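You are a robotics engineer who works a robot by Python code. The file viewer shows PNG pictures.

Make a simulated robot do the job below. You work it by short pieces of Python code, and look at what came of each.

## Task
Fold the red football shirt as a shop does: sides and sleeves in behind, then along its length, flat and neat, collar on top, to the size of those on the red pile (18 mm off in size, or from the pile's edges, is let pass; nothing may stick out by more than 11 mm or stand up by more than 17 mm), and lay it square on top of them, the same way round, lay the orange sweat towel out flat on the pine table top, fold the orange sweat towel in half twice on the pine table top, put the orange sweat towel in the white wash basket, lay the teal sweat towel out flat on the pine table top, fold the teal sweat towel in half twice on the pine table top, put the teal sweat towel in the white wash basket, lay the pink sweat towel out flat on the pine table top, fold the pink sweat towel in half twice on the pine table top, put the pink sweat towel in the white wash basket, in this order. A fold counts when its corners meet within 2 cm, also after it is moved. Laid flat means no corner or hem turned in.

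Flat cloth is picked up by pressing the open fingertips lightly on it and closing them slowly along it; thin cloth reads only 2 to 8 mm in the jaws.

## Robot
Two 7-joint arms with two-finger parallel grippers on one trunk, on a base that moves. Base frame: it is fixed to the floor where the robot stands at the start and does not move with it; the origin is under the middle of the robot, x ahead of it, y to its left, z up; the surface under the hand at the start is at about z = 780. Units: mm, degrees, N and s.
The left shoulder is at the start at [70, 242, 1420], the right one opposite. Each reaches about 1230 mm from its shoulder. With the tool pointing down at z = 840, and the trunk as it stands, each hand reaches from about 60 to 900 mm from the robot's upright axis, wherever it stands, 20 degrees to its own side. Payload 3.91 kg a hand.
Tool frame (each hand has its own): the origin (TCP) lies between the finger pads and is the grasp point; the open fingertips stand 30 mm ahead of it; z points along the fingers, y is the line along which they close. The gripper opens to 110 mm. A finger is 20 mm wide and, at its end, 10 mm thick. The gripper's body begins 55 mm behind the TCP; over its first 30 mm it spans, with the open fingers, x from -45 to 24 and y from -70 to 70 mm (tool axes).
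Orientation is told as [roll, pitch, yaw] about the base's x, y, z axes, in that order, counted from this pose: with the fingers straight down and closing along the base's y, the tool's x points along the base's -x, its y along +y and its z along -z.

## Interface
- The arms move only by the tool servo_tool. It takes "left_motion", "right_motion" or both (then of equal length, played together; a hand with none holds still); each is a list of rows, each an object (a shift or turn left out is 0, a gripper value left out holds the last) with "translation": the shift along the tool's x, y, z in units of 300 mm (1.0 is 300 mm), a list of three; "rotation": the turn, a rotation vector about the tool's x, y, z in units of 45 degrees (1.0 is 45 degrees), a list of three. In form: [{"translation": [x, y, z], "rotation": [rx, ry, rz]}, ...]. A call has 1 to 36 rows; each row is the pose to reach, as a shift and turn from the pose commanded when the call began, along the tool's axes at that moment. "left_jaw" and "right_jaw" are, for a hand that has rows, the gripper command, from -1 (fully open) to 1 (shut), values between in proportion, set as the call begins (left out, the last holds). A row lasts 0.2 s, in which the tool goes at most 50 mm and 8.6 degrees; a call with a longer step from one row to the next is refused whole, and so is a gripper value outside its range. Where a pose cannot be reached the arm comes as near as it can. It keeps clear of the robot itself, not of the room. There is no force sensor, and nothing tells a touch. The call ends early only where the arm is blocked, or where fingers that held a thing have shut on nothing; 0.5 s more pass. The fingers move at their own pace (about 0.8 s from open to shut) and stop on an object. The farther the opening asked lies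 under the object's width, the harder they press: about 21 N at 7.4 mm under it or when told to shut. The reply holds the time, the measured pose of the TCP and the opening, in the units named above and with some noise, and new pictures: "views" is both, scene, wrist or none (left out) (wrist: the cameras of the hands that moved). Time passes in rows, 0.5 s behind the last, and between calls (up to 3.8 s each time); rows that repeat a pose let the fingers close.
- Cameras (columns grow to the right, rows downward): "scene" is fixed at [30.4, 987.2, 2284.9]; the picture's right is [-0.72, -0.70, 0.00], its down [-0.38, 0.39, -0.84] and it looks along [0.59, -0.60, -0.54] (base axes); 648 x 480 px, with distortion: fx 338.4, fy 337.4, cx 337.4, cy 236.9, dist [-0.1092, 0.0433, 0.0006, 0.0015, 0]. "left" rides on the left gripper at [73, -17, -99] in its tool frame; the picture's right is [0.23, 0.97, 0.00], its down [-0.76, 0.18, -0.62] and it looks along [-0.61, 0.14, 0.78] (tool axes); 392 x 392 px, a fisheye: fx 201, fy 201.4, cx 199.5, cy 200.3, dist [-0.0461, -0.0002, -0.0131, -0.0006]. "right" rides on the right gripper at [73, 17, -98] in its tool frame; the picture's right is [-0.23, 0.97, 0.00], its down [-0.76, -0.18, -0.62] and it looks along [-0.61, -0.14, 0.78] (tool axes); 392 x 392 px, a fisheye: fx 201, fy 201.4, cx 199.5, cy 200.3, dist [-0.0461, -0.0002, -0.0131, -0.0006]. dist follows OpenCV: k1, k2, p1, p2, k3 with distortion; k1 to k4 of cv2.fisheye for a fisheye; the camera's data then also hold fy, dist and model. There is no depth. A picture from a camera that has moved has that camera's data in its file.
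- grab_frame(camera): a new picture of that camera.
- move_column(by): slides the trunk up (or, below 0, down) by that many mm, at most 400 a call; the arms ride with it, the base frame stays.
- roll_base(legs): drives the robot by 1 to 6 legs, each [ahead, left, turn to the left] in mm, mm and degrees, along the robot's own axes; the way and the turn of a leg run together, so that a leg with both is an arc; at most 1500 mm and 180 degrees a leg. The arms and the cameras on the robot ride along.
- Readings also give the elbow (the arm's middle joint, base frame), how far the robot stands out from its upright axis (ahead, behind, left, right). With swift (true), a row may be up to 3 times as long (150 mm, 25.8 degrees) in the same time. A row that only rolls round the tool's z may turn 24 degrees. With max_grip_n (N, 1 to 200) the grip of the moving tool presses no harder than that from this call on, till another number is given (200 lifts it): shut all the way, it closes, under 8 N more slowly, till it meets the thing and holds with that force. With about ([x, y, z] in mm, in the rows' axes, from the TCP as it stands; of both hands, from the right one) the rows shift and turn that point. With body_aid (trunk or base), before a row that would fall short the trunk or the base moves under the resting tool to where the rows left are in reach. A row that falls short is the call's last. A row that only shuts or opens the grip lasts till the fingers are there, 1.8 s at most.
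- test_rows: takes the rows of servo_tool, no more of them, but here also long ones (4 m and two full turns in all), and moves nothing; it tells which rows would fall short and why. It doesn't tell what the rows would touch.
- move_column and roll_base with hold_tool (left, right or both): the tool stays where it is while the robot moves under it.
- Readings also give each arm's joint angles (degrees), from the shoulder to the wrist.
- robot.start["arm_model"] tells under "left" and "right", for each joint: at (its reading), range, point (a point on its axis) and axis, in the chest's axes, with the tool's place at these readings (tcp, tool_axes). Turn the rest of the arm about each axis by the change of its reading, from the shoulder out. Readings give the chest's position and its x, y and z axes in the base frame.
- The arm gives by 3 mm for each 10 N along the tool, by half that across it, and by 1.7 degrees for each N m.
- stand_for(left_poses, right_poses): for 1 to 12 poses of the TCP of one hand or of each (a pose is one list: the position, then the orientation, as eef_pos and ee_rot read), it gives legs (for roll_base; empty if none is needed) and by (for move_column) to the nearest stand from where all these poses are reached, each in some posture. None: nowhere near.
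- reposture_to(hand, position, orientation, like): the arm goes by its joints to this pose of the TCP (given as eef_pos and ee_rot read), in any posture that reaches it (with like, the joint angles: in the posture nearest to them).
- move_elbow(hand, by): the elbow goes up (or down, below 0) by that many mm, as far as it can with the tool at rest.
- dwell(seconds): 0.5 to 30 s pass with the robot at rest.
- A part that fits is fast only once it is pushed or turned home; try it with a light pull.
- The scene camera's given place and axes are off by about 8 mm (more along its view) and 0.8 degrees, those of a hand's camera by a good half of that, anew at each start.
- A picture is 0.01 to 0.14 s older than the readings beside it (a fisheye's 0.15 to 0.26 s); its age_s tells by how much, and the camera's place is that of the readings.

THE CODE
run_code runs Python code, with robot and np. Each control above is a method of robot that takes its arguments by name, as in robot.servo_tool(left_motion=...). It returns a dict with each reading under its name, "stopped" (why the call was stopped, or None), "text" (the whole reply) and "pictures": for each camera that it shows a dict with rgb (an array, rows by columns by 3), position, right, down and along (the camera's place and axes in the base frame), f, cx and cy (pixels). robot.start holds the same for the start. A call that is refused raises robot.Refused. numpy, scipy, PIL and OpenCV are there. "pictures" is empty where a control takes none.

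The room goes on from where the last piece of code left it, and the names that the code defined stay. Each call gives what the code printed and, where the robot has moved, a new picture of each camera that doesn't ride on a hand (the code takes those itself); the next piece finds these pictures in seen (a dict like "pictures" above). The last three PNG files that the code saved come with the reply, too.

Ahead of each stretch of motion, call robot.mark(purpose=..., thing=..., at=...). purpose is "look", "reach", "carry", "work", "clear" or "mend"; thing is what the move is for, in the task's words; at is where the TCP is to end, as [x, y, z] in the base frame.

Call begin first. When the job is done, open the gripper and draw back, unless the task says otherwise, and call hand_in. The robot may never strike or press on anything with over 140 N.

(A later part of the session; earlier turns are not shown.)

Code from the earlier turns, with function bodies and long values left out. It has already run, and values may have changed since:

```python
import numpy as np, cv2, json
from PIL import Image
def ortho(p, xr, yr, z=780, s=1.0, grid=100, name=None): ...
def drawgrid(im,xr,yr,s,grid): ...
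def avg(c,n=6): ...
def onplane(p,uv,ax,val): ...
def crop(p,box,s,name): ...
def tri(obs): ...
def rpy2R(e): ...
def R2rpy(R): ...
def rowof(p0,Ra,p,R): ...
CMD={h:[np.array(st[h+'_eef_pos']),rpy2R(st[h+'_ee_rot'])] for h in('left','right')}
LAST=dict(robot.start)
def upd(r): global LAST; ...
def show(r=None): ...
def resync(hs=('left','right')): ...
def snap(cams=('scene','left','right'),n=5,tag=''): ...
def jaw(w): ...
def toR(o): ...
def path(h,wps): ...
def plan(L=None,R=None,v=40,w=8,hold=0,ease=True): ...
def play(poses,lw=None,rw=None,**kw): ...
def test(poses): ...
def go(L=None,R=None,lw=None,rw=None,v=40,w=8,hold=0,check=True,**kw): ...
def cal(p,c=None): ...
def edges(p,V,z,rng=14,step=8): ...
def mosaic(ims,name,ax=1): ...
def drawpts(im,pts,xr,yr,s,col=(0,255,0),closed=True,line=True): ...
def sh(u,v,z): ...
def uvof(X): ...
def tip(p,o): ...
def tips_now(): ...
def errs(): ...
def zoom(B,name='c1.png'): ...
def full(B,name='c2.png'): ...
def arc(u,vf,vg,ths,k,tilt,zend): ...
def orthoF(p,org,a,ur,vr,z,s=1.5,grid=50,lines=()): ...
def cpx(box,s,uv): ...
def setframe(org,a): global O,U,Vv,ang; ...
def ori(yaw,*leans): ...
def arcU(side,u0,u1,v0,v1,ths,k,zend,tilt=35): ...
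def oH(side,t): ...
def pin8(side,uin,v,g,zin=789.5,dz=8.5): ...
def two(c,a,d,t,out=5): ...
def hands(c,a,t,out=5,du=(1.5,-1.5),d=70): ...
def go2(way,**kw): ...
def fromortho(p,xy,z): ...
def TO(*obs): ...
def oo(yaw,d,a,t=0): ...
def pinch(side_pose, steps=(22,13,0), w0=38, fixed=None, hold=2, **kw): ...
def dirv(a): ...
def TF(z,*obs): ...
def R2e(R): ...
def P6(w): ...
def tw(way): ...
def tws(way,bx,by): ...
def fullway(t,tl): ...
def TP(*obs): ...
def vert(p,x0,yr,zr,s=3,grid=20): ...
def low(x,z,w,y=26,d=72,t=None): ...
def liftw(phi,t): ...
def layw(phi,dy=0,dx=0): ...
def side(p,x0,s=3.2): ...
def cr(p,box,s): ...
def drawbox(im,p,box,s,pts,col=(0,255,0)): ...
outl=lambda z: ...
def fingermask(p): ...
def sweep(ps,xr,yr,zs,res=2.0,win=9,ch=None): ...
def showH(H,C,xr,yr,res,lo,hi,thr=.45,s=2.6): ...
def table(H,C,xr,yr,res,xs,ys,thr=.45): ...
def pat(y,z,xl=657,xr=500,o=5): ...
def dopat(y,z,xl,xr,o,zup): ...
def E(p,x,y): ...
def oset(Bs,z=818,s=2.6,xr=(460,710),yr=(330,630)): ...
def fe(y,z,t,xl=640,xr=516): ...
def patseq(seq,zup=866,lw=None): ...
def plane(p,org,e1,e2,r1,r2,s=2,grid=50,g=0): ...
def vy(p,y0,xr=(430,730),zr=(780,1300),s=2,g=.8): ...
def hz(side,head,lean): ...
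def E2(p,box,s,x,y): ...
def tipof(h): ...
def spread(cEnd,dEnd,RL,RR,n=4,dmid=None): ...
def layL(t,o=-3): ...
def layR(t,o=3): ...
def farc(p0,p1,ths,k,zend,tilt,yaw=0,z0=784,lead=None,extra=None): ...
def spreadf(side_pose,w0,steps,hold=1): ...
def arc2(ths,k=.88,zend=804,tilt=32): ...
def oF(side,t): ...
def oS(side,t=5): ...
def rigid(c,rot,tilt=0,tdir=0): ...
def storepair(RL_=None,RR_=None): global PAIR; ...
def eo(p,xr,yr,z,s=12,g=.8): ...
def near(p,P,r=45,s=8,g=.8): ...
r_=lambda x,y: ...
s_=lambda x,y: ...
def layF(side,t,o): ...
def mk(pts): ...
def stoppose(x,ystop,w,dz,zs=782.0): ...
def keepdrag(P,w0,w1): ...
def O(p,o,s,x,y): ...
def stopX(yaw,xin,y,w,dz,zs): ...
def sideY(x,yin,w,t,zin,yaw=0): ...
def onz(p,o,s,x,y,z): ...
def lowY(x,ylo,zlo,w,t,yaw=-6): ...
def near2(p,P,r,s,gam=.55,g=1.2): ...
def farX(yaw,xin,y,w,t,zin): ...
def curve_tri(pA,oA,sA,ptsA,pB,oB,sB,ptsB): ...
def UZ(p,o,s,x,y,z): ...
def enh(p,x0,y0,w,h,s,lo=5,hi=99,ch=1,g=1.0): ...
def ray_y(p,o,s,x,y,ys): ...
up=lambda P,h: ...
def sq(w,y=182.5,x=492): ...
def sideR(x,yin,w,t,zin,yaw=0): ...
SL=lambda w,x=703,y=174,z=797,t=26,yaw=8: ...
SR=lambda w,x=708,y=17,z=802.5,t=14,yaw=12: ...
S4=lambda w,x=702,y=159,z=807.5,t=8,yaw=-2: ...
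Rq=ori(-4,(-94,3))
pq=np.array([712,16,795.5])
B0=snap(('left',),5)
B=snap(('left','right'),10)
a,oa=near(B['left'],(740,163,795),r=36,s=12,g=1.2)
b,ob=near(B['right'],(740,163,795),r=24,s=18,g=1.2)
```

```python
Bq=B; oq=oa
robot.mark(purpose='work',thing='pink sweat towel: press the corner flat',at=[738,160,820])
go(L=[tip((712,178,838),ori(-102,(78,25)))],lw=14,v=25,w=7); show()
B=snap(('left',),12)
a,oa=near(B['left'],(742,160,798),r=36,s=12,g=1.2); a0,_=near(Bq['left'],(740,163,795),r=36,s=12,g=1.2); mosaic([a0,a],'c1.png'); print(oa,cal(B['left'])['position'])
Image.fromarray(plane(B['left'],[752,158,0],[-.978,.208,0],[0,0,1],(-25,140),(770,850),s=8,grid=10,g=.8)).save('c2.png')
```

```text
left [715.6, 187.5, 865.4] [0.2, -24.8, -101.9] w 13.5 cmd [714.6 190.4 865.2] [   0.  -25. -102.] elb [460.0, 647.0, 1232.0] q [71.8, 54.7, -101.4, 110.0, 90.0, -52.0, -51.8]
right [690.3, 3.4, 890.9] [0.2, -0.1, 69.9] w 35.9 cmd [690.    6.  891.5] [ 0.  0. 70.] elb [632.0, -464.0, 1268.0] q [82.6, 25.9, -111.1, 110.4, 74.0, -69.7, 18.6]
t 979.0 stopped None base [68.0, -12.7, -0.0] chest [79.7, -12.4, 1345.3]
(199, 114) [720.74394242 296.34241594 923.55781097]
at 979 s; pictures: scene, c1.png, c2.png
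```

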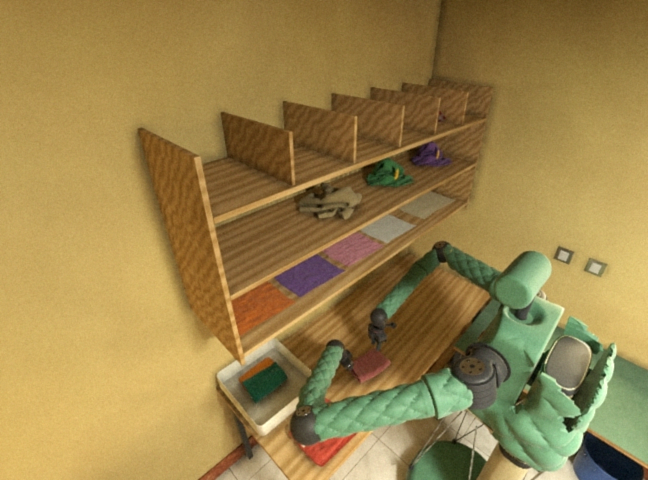

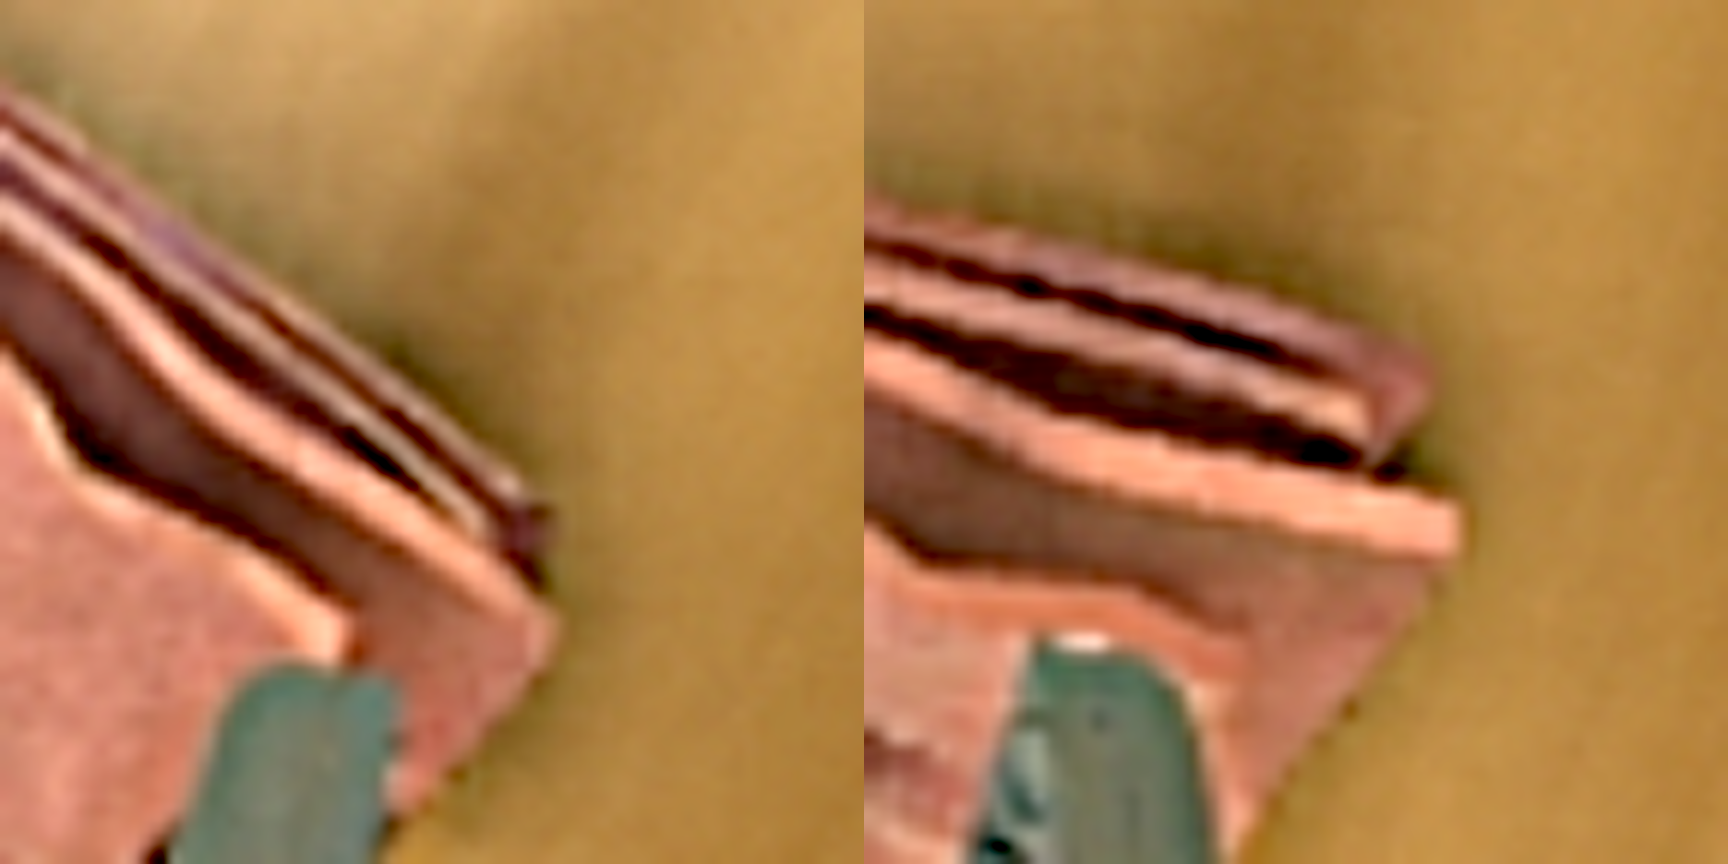

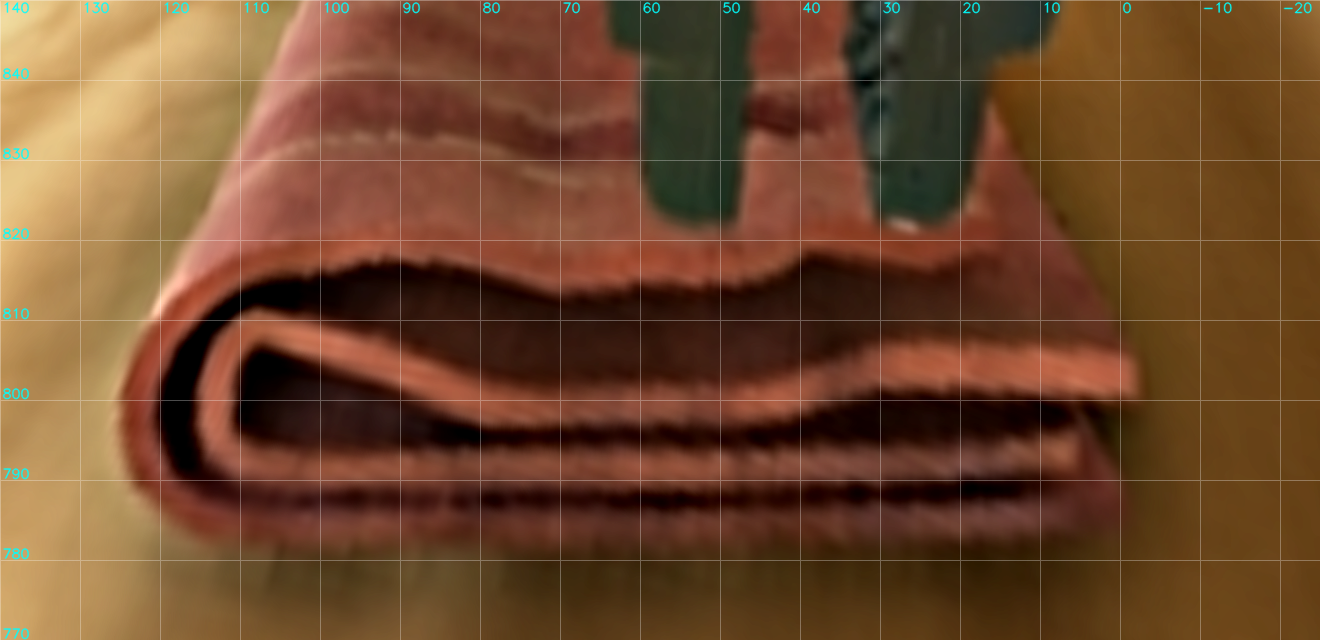

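```python
for n,q0,q1 in [('E1',(552,512),(568,378)),('E2',(487,530),(503,422)),('E3',(556,622),(598,530)),('E4',(350,628),(385,652)),('k4',(80,465),(55,580))]:
    print(n,TP(O(Bq['left'],oq,12,*q0),O(B['left'],oa,12,*q1)))
```

```text
E1 (array([752.4, 158.7, 787.8]), np.float64(0.1))
E2 (array([747.7, 155.8, 790.8]), np.float64(0.1))
E3 (array([755.1, 155.1, 800.5]), np.float64(0.1))
E4 (array([738.8, 152.7, 813. ]), np.float64(0.4))
k4 (array([714.2, 154.8, 810.5]), np.float64(1.0))
at 979 s; pictures: none, as the robot has not moved
```

```python
show()
```

```text
left [715.6, 187.5, 865.4] [0.2, -24.8, -101.9] w 13.5 cmd [714.6 190.4 865.2] [   0.  -25. -102.] elb [460.0, 647.0, 1232.0] q [71.8, 54.7, -101.4, 110.0, 90.0, -52.0, -51.8]
right [690.3, 3.4, 890.9] [0.2, -0.1, 69.9] w 35.9 cmd [690.    6.  891.5] [ 0.  0. 70.] elb [632.0, -464.0, 1268.0] q [82.6, 25.9, -111.1, 110.4, 74.0, -69.7, 18.6]
t 979.0 stopped None base [68.0, -12.7, -0.0] chest [79.7, -12.4, 1345.3]
at 979 s; pictures: none, as the robot has not moved
```

```python
B=snap(n=8)
full(B,'c2.png')
im=plane(B['left'],[752,158,0],[-.978,.208,0],[0,0,1],(-25,140),(770,850),s=8,grid=10,g=.8)
Image.fromarray(im).save('c1.png')
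Image.fromarray(cv2.resize(B['scene']['rgb'],None,fx=2,fy=2,interpolation=cv2.INTER_CUBIC)).save('c3.png')
print(B['left']['position'],B['left']['along'])
```

```text
[720.8 296.5 924.6] [-0.0391 -0.8889 -0.4565]
at 979 s; pictures: c2.png, c1.png, c3.png
```

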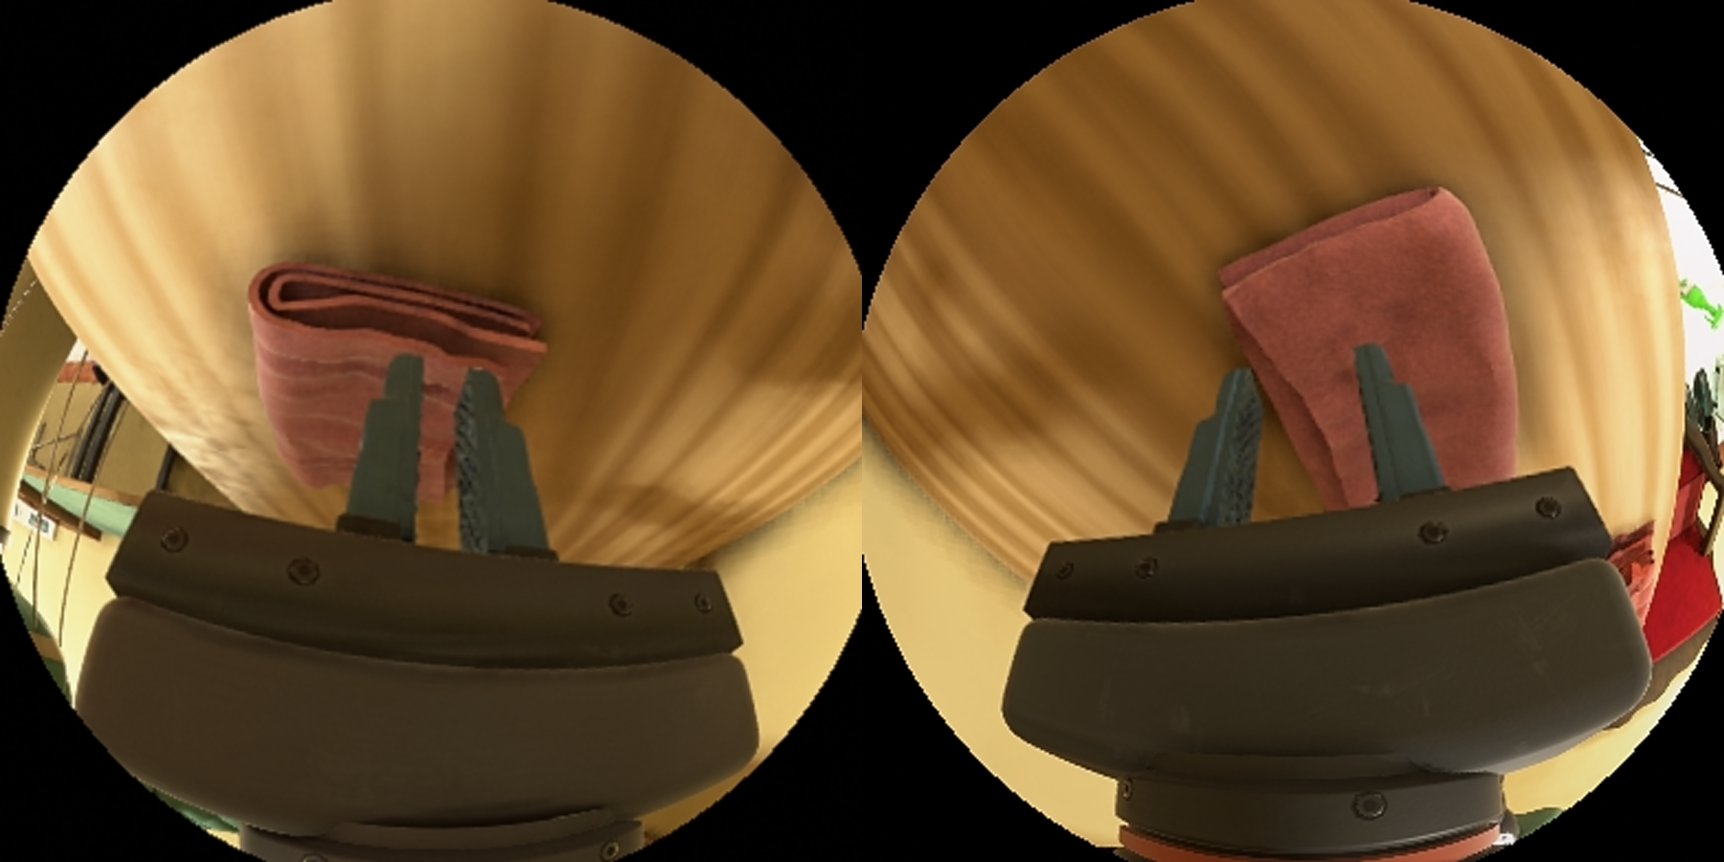

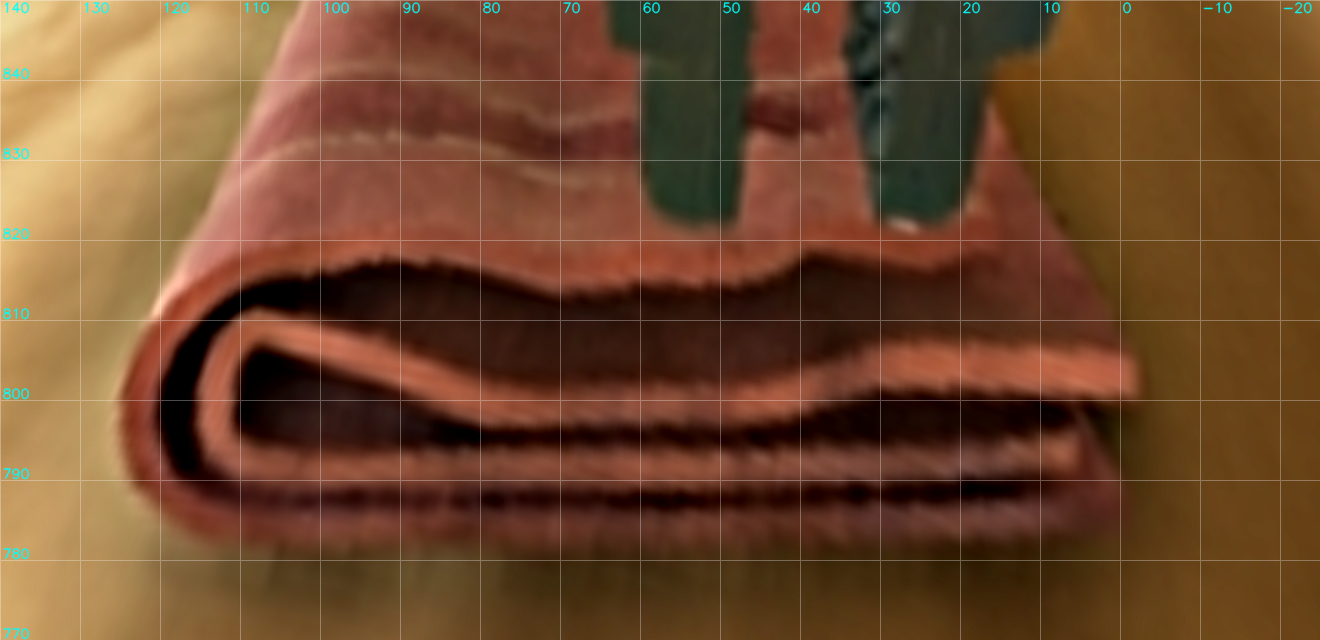

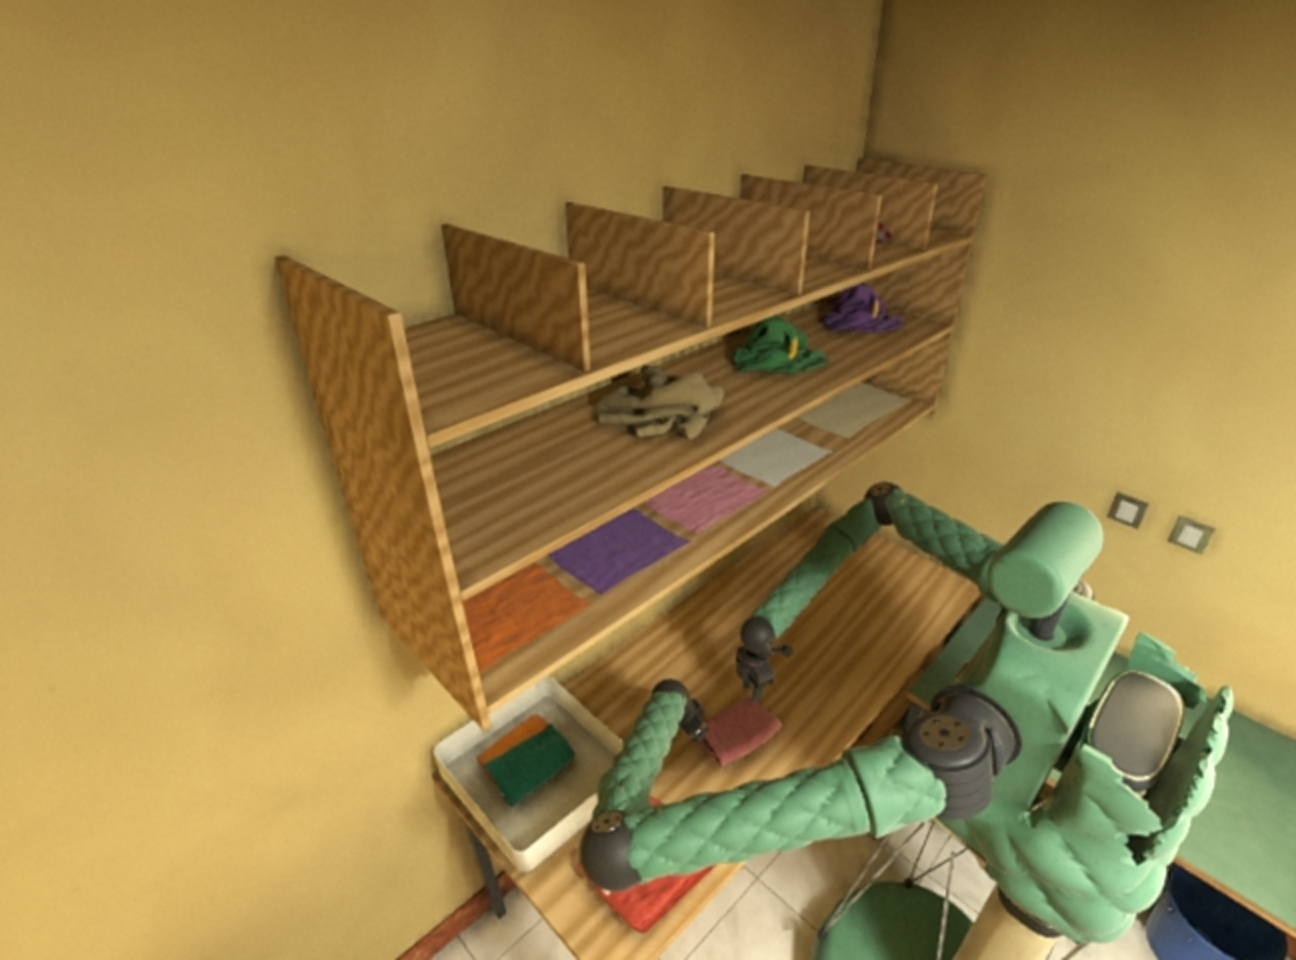

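```python
E1=np.array([752.4,158.7,0]); ee=np.array([.978,-.208,0]); nn=np.array([.208,.978,0]); zz=np.array([0,0,1.])
Rp=ori(-102,(78,28))
def EP(s,n,z,R=None): return tip(E1-s*ee+n*nn+z*zz+np.array([0,2.5,0]),Rp if R is None else R)
robot.mark(purpose='work',thing='pink sweat towel',at=EP(22,-7,792)[0].round().tolist())
r=go(L=[EP(31,-11,826),EP(28,-10,814)],v=25)
r=go(L=[EP(25,-9,806),EP(22,-7.5,799)],v=8)
B=snap(('left',),n=6)
im=plane(B['left'],[752,158,0],[-.978,.208,0],[0,0,1],(-25,140),(770,850),s=8,grid=10,g=.8)
Image.fromarray(im).save('c1.png'); show()
```

```text
left [732.9, 169.6, 825.6] [0.3, -28.0, -102.0] w 13.5 cmd [732.3 172.2 825.5] [   0.  -28. -102.] elb [475.0, 627.0, 1206.0] q [68.5, 51.4, -100.9, 104.4, 93.1, -48.5, -56.6]
right [690.2, 3.5, 891.0] [0.2, -0.1, 69.9] w 35.9 cmd [690.    6.  891.5] [ 0.  0. 70.] elb [632.0, -463.0, 1269.0] q [82.5, 25.9, -111.1, 110.4, 73.9, -69.7, 18.7]
t 980.9 stopped None base [68.0, -12.7, -0.0] chest [79.9, -12.7, 1346.6]
at 981 s; pictures: scene, c1.png
```

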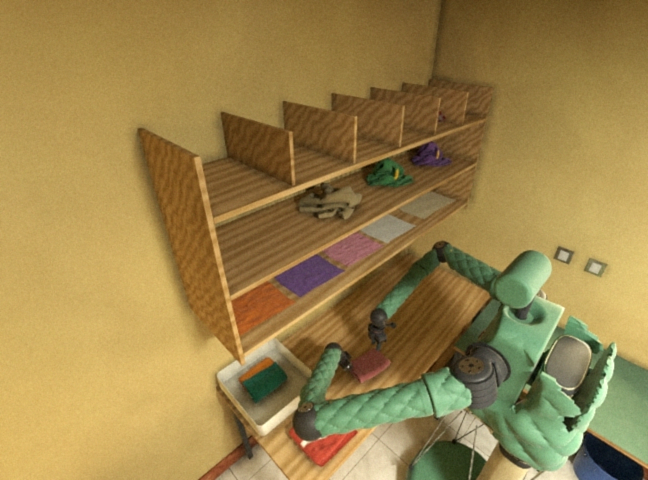

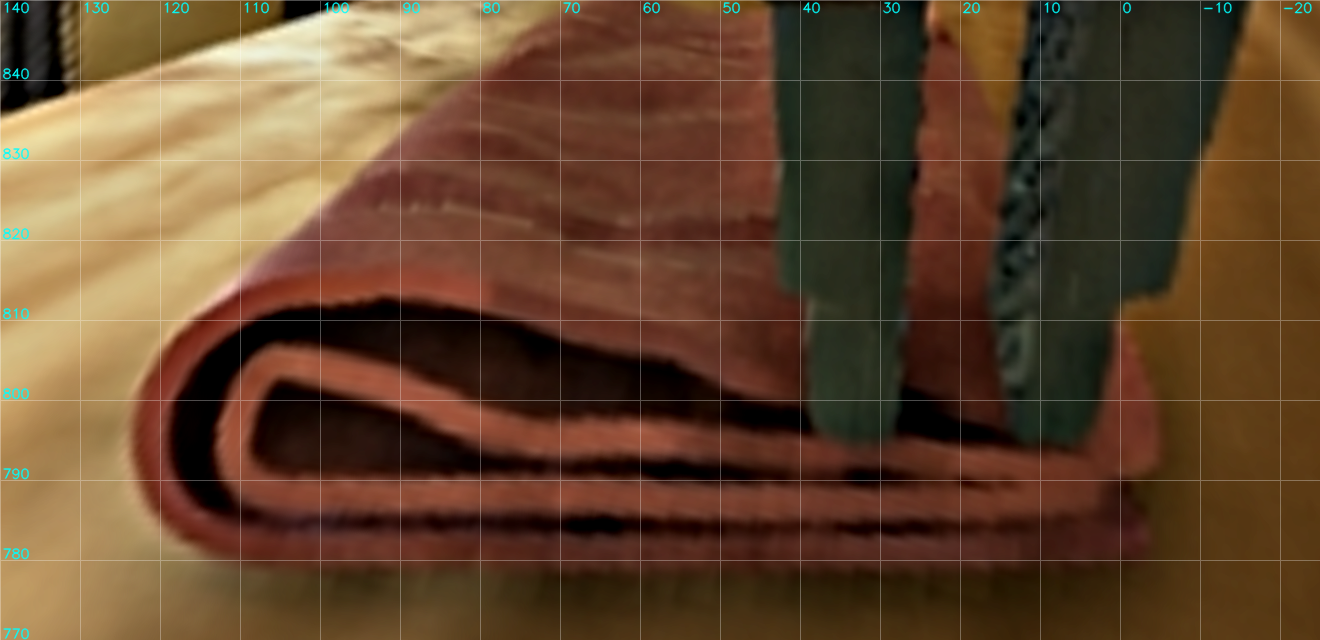

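```python
im,o=near(B['left'],[725,158,797],r=60,s=8,g=.8)
Image.fromarray(im[::-1,::-1]).save('c2.png'); print(B['left']['position'],o)
B2=snap(('scene',),n=10)
im,o=near(B2['scene'],[700,120,797],r=30,s=14,g=.8)
Image.fromarray(im).save('c3.png')
```

```text
[739.  281.8 878.5] (133, 109)
at 981 s; pictures: c2.png, c3.png
```

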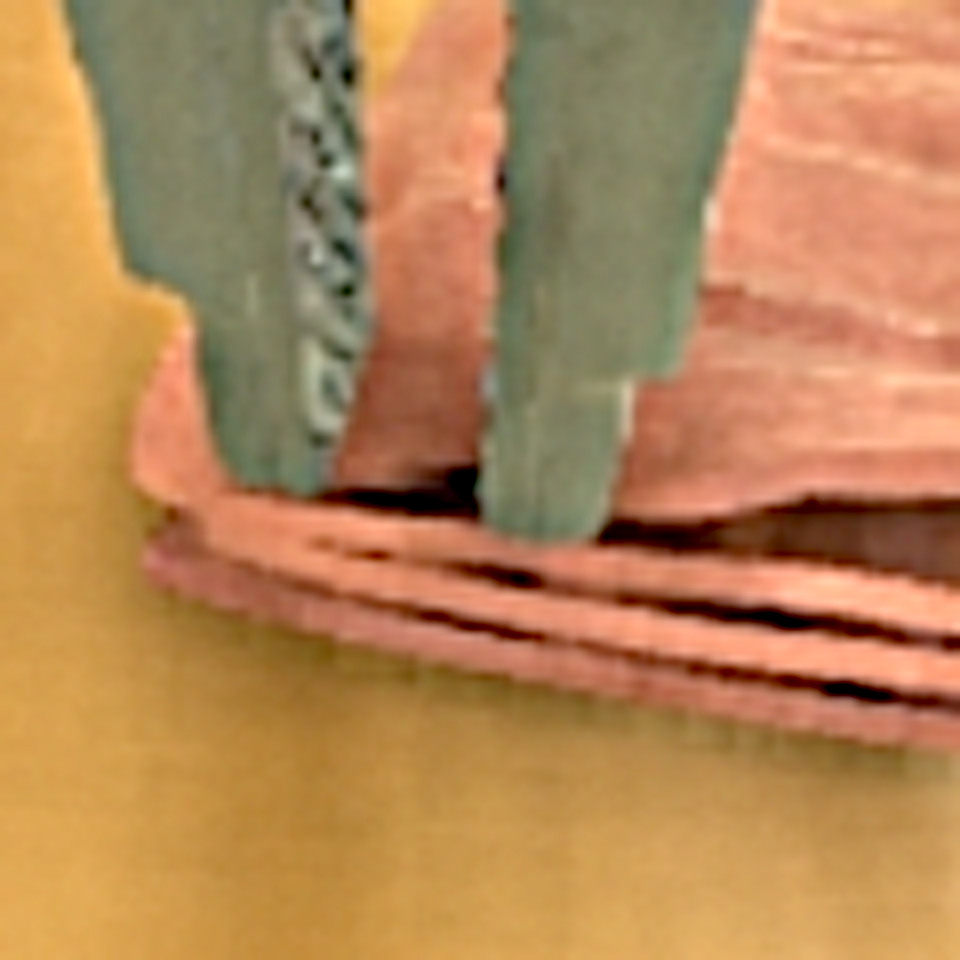

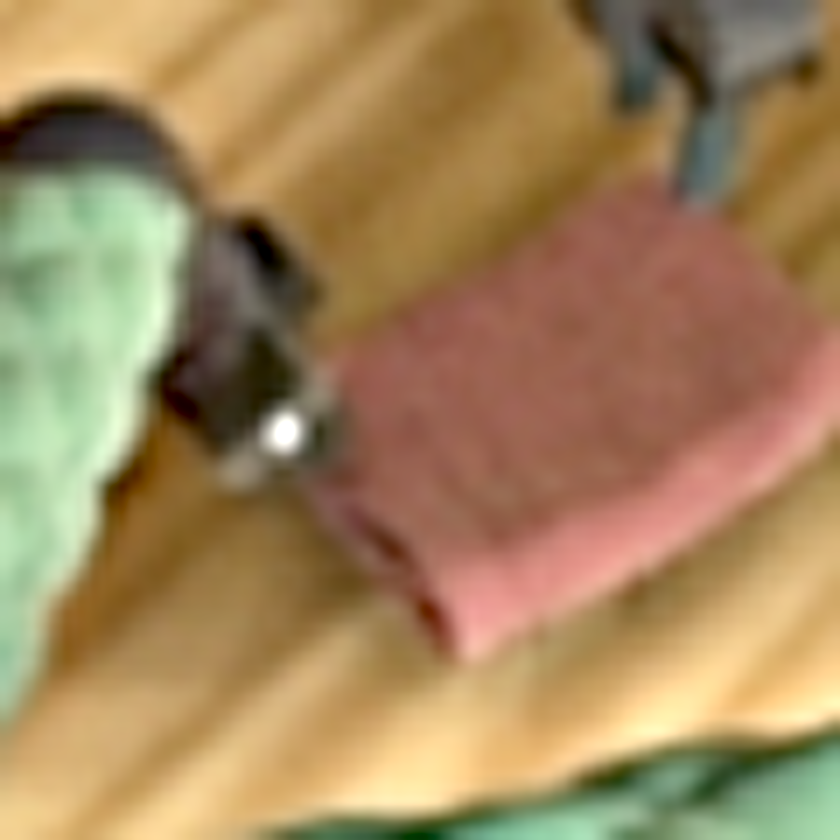

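```python
r=go(L=[EP(22,-6.5,793)],v=8,hold=3)
print(r['left_eef_pos'],CMD['left'][0])
Bp=snap(('left',),n=4)
r=go(L=[EP(24,-6,808),EP(45,0,832)],v=25)
B=snap(('left',),n=6)
im=plane(B['left'],[752,158,0],[-.978,.208,0],[0,0,1],(-25,140),(770,830),s=8,grid=10,g=.8)
im0=plane(Bp['left'],[752,158,0],[-.978,.208,0],[0,0,1],(-25,140),(770,830),s=8,grid=10,g=.8)
mosaic([im0,im],'c1.png',0); show()
```

```text
[732.6, 170.6, 820.5] [732.46025879 173.19537448 819.48842779]
left [712.5, 181.4, 858.6] [0.3, -27.9, -102.0] w 13.5 cmd [711.3 184.3 858.5] [   0.  -28. -102.] elb [455.0, 648.0, 1222.0] q [69.6, 54.8, -100.0, 109.3, 92.3, -50.2, -54.6]
right [690.7, 3.2, 890.6] [0.2, -0.1, 69.9] w 35.9 cmd [690.    6.  891.5] [ 0.  0. 70.] elb [632.0, -463.0, 1269.0] q [82.5, 25.9, -111.1, 110.3, 74.0, -69.6, 18.6]
t 983.0 stopped None base [68.0, -12.7, -0.0] chest [79.8, -12.6, 1346.6]
at 983 s; pictures: scene, c1.png
```

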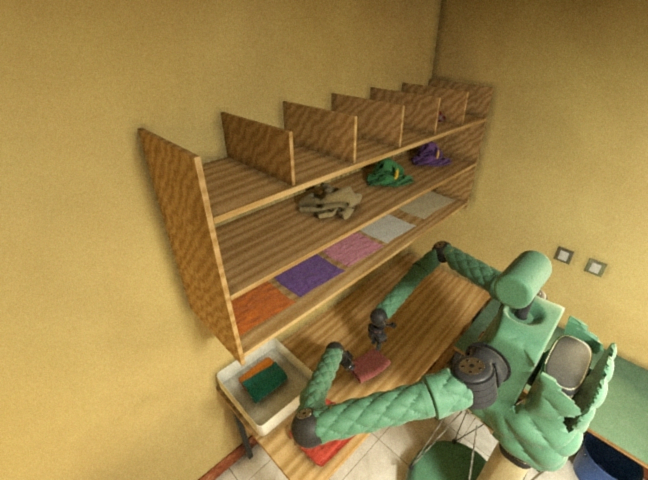

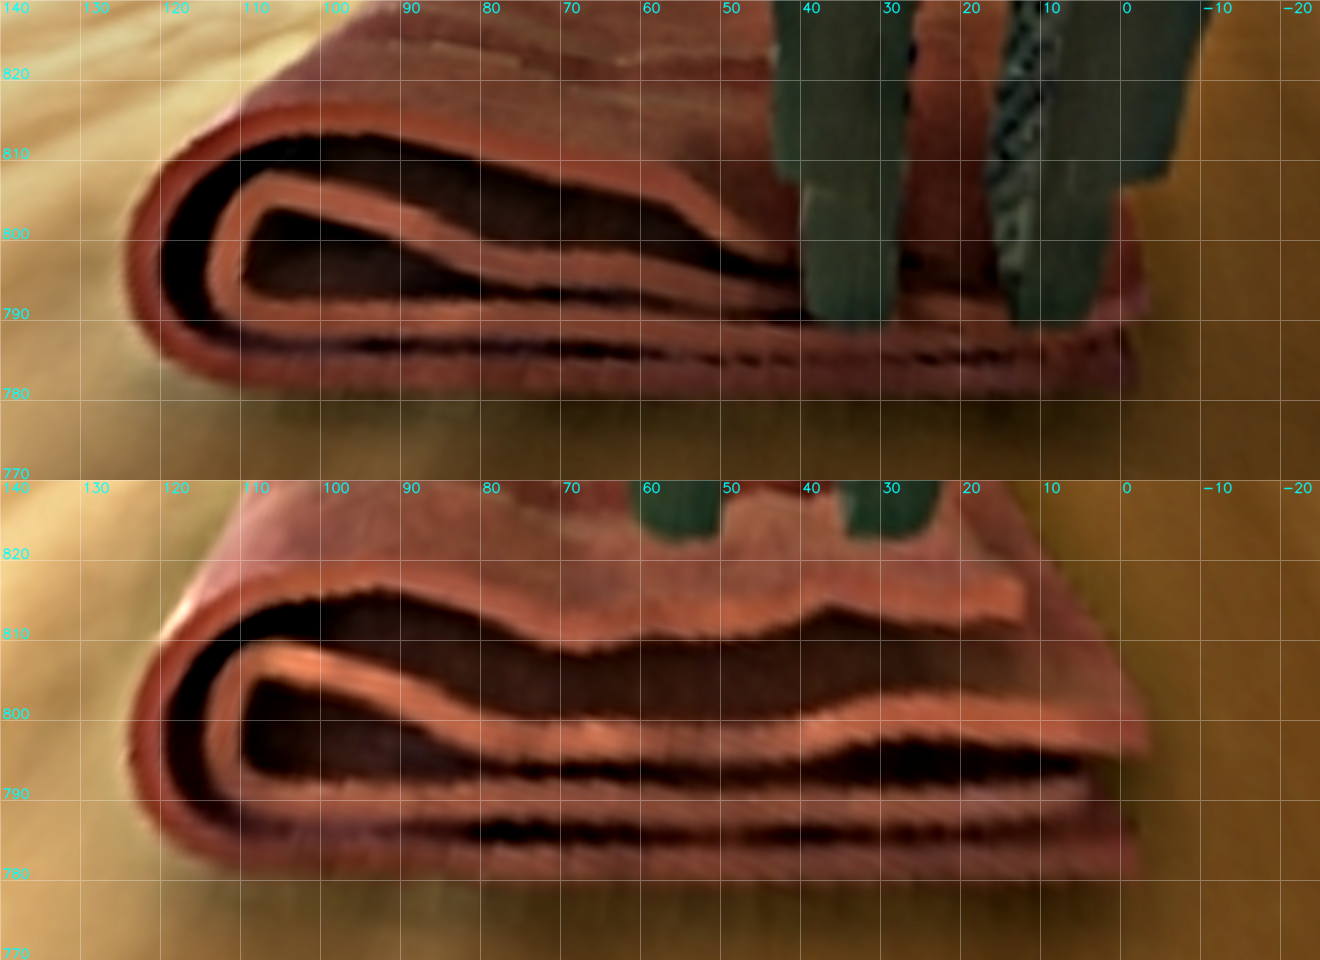

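```python
for yw,ld,la in[(168,-12,22),(168,-12,0),(-12,168,0)]:
    P=tip(E1-18*ee-25*nn+832*zz,ori(yw,(ld,la)))
    mid=tip(E1-30*ee-12*nn+836*zz,ori(-147 if yw==168 else -57,(33,20)))
    ps=plan([mid,P],None,40,8,0)
    print(yw,la,test(ps)[:400])
print([j['range'] for j in robot.start['arm_model']['left']['joints']] if 'joints' in robot.start['arm_model']['left'] else robot.start['arm_model']['left'])
```

```text
168 22 every row is in reach
168 0 every row is in reach
-12 0 every row is in reach
{'at': [36.14, 52.16, -37.95, 95.49, 60.42, -96.51, 26.93], 'range': [[-66.0, 170.0], [-23.0, 147.0], [-147.0, 147.0], [2.0, 144.0], [-164.0, 164.0], [-115.0, 115.0], [-172.0, 172.0]], 'point': [[56.5, 153.3, 1.6], [56.5, 239.9, 1.7], [116.0, 368.2, -77.8], [289.0, 653.4, -260.5], [446.9, 609.2, -258.0], [746.7, 456.0, -214.7], [747.7, 456.2, -269.7]], 'axis': [[0.0, -1.0, -0.0018], [0.802, -0.0011, 0.5974], [-0.3665, -0.7906, 0.4906], [-0.1211, -0.4822, -0.8676], [-0.8832, 0.4513, -0.1275], [-0.4538, -0.891, -0.0103], [-0.0174, -0.0027, 0.9998]], 'slides': [False, False, False, False, False, False, False], 'tcp': [750.0, 456.5, -404.7], 'tool_axes': [[-0.9998, 0.0011, -0.0174], [0.001, 1.0, 0.0027], [0.0174, 0.0027, -0.9998]]}
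at 983 s; pictures: scene
```

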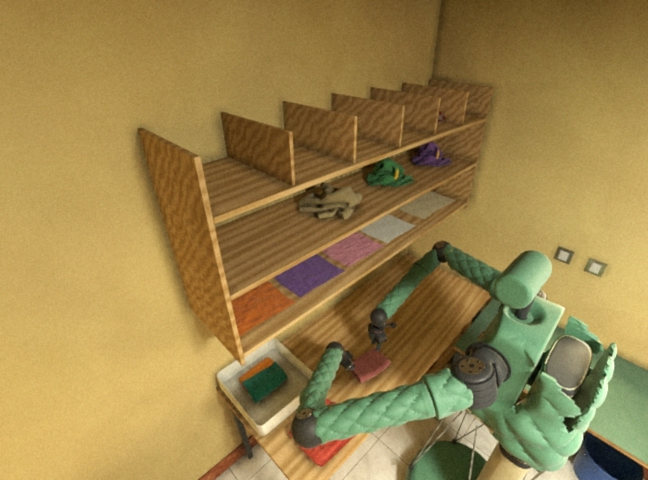

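```python
Bside=B
P=tip(E1-18*ee-25*nn+832*zz,ori(168,(-12,18)))
mid=tip(E1-30*ee-12*nn+836*zz,ori(-147,(33,18)))
robot.mark(purpose='reach',thing='pink sweat towel',at=P[0].round().tolist())
r=go(L=[mid,P],lw=40,v=45,w=8.4)
show()
B=snap(('left',),n=8)
im=plane(B['left'],[752,158,0],[.208,.978,0],[0,0,1],(-120,30),(770,840),s=8,grid=10,g=.8)
Image.fromarray(im).save('c1.png'); full(B,'c2.png'); print(B['left']['position'])
```

```text
left [739.4, 133.9, 861.0] [0.0, -18.0, 168.0] w 40.5 cmd [738.7 136.1 860.5] [  0. -18. 168.] elb [574.0, 531.0, 1244.0] q [78.2, 37.9, -107.1, 100.7, 89.7, -78.9, -128.9]
right [690.2, 3.5, 891.0] [0.2, -0.1, 69.9] w 35.9 cmd [690.    6.  891.5] [ 0.  0. 70.] elb [632.0, -462.0, 1269.0] q [82.6, 25.8, -111.1, 110.5, 74.0, -69.8, 18.9]
t 985.9 stopped None base [68.0, -12.7, 0.1] chest [80.9, -13.9, 1345.8]
[840.9 129.7 932.6]
at 986 s; pictures: scene, c1.png, c2.png
```

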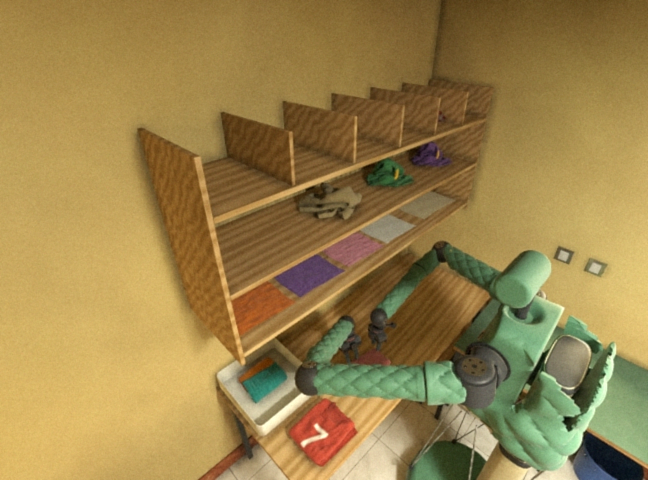

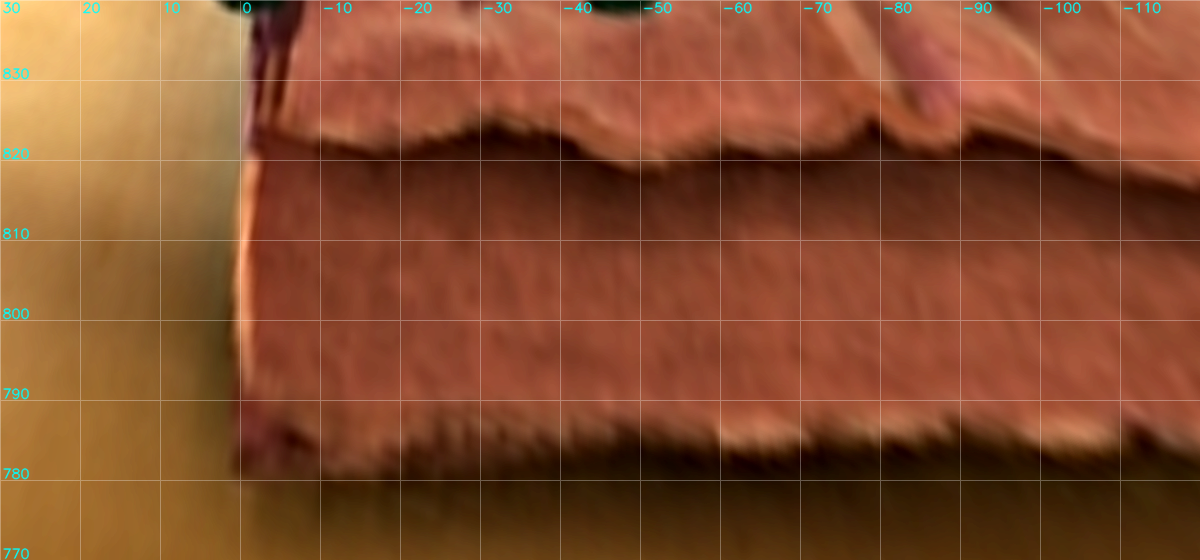

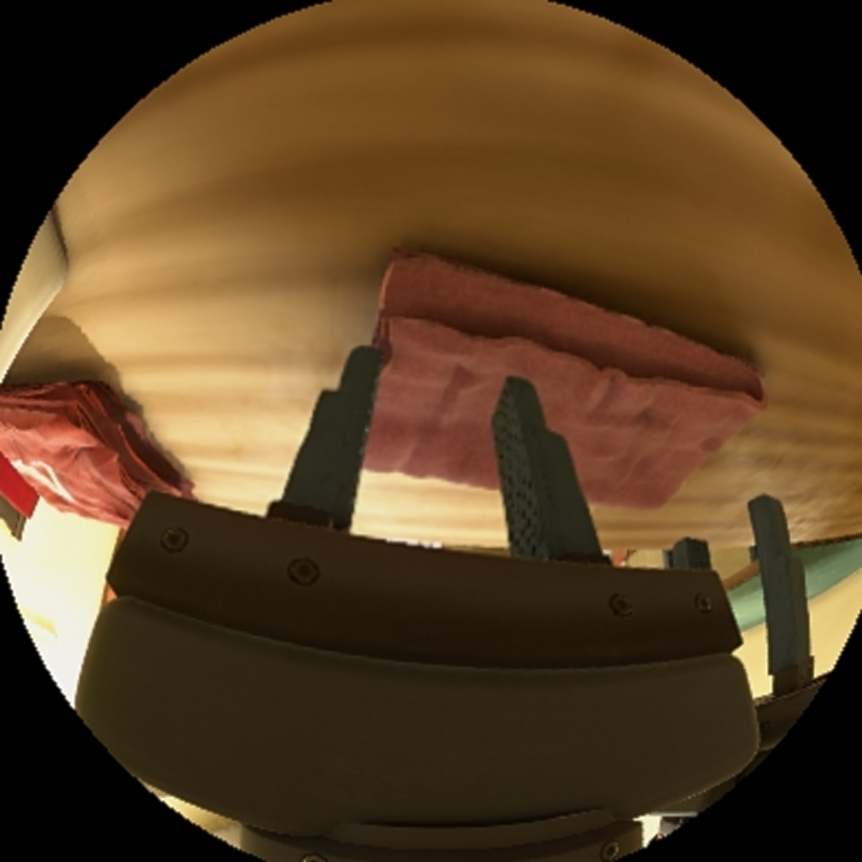

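```python
Bfar=B
im1,o1=near(Bside['left'],[745,156,798],r=30,s=14,g=.8)
im2,o2=near(Bfar['left'],[745,156,798],r=30,s=14,g=.8)
mosaic([im1,im2],'c1.png'); print(o1,o2)
Image.fromarray(eo(Bfar['left'],(660,780),(-50,190),800,s=5)).save('c2.png')
R_=snap(('right',),n=8)
Image.fromarray(eo(R_['right'],(660,780),(-50,190),800,s=5)).save('c3.png')
```

```text
(213, 122) (148, 99)
at 986 s; pictures: c1.png, c2.png, c3.png
```

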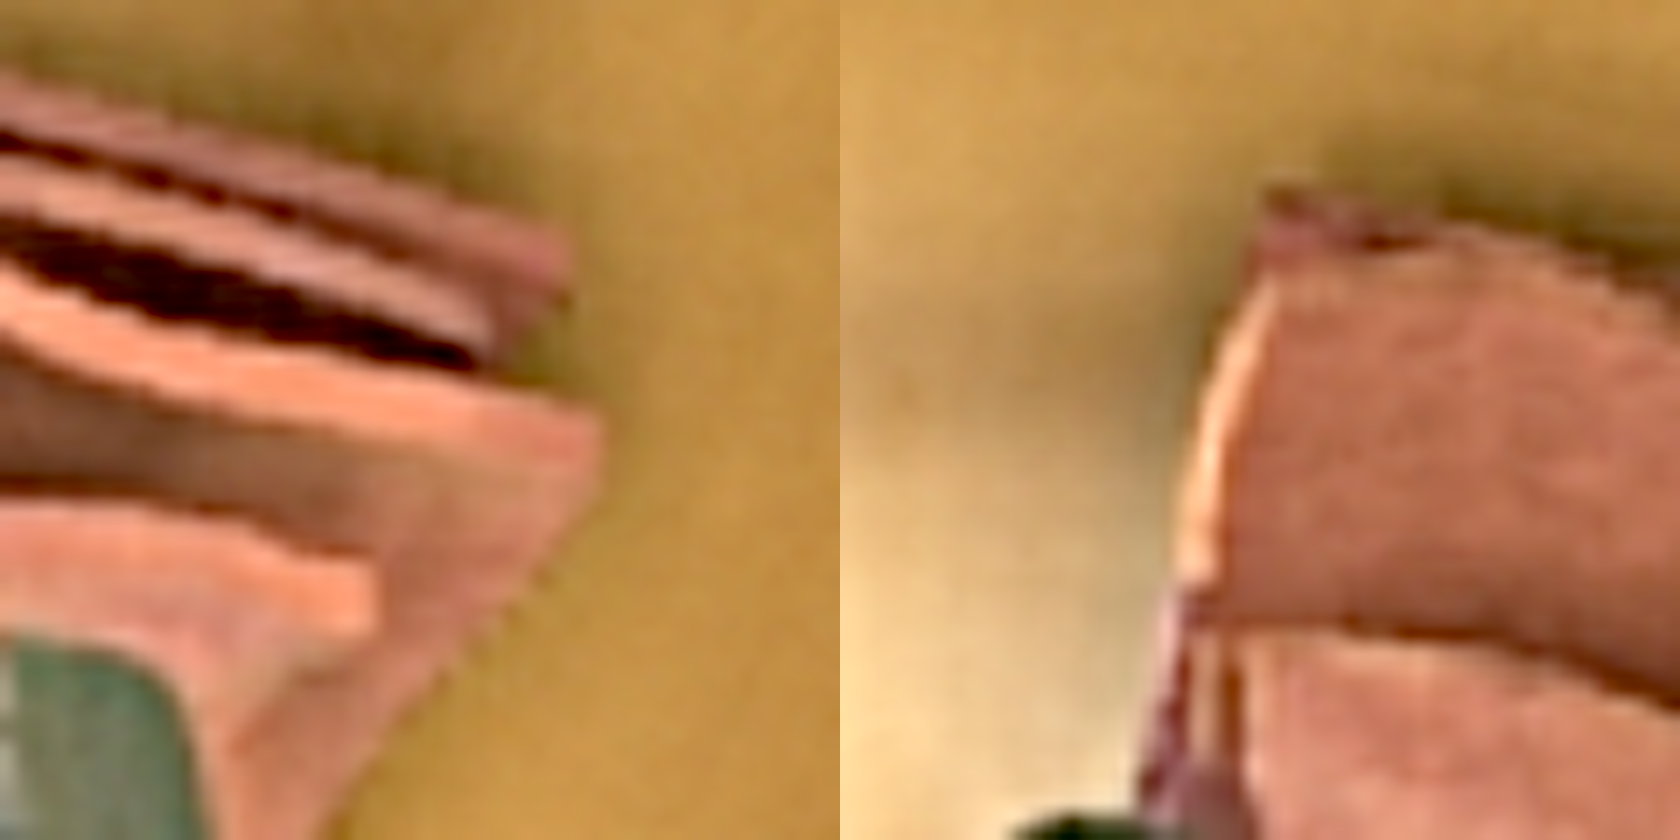

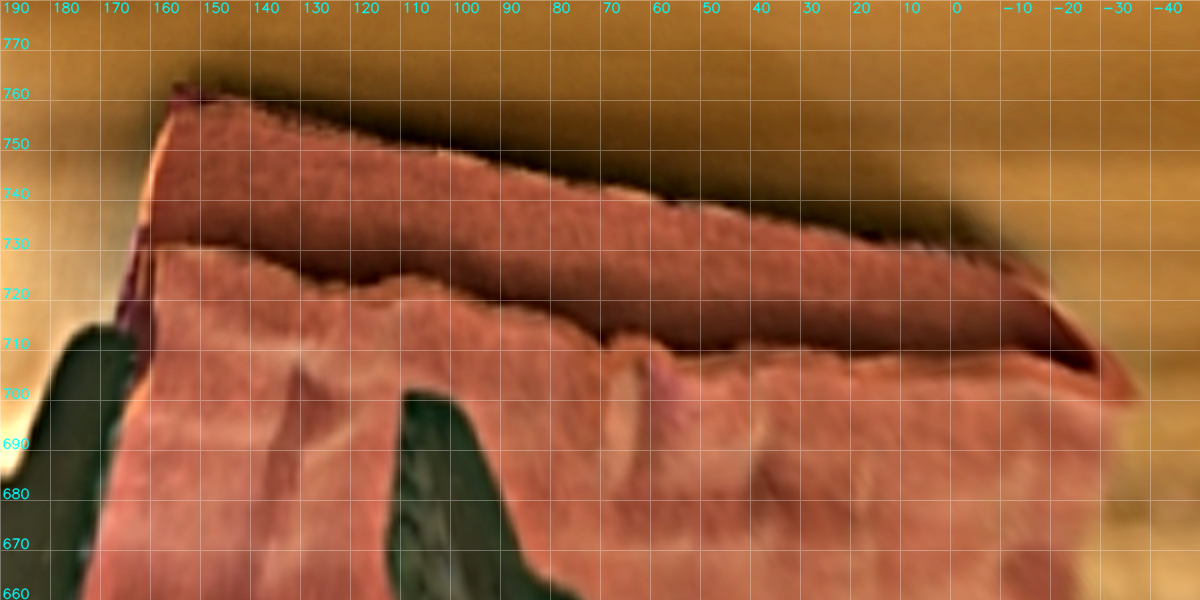

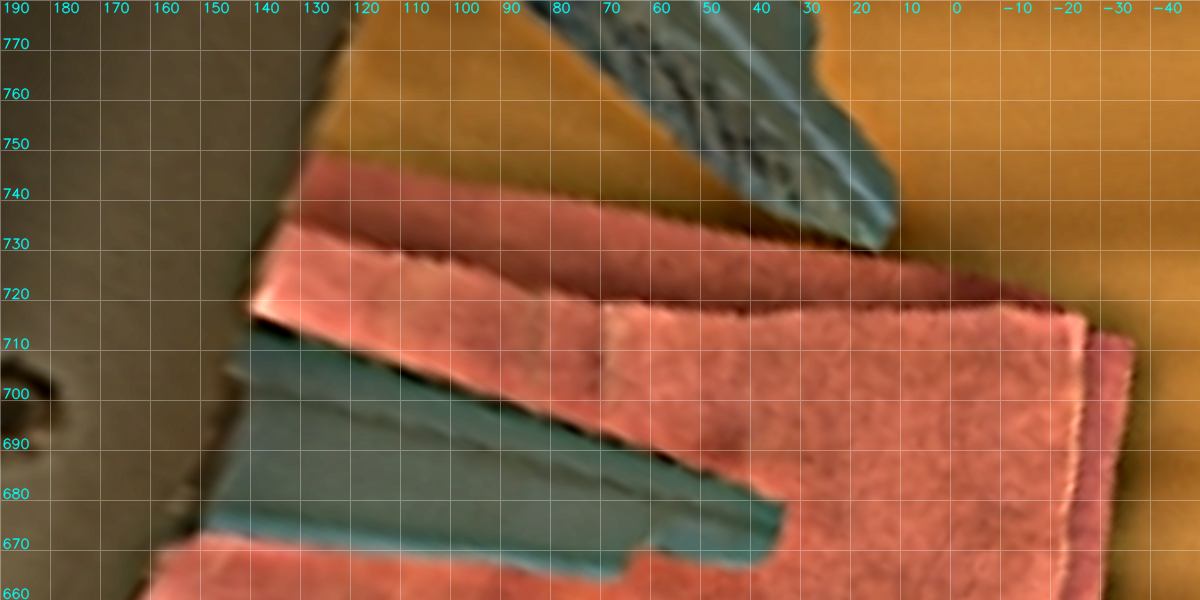

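```python
pts={'E4':((372,597),(408,637)),'E3':((598,445),(437,272)),'E1':((572,255),(425,200))}
Q={}
for k,(a,b) in pts.items():
    X,e=TP(O(Bside['left'],o1,14,*a),O(Bfar['left'],o2,14,*b)); Q[k]=X; d=X-E1
    print(k,X.round(1),'s',round(-d@ee,1),'n',round(d@nn,1),'err',round(e,2))
print(np.linalg.norm(Q['E4']-Q['E1']),np.linalg.norm(Q['E4']-Q['E3']))
# far edge of the top ply: compare both cameras on several heights
ims=[]
for z in (803,810,817):
    ims.append(np.concatenate([eo(Bfar['left'],(700,760),(-40,170),z,s=4),eo(R_['right'],(700,760),(-40,170),z,s=4)],1))
mosaic(ims,'c1.png',0); print(R_['right']['position'],Bfar['left']['position'])
```

```text
E4 [740.6 156.  811.6] s 11.0 n -5.1 err 0.2
E3 [755.8 155.6 797. ] s -4.0 n -2.3 err 0.1
E1 [753.5 158.8 784.1] s -1.1 n 0.3 err 0.5
30.50409808533928 21.07984819679683
[648.7 -59.4 989.1] [840.9 129.7 932.6]
at 986 s; pictures: c1.png
```

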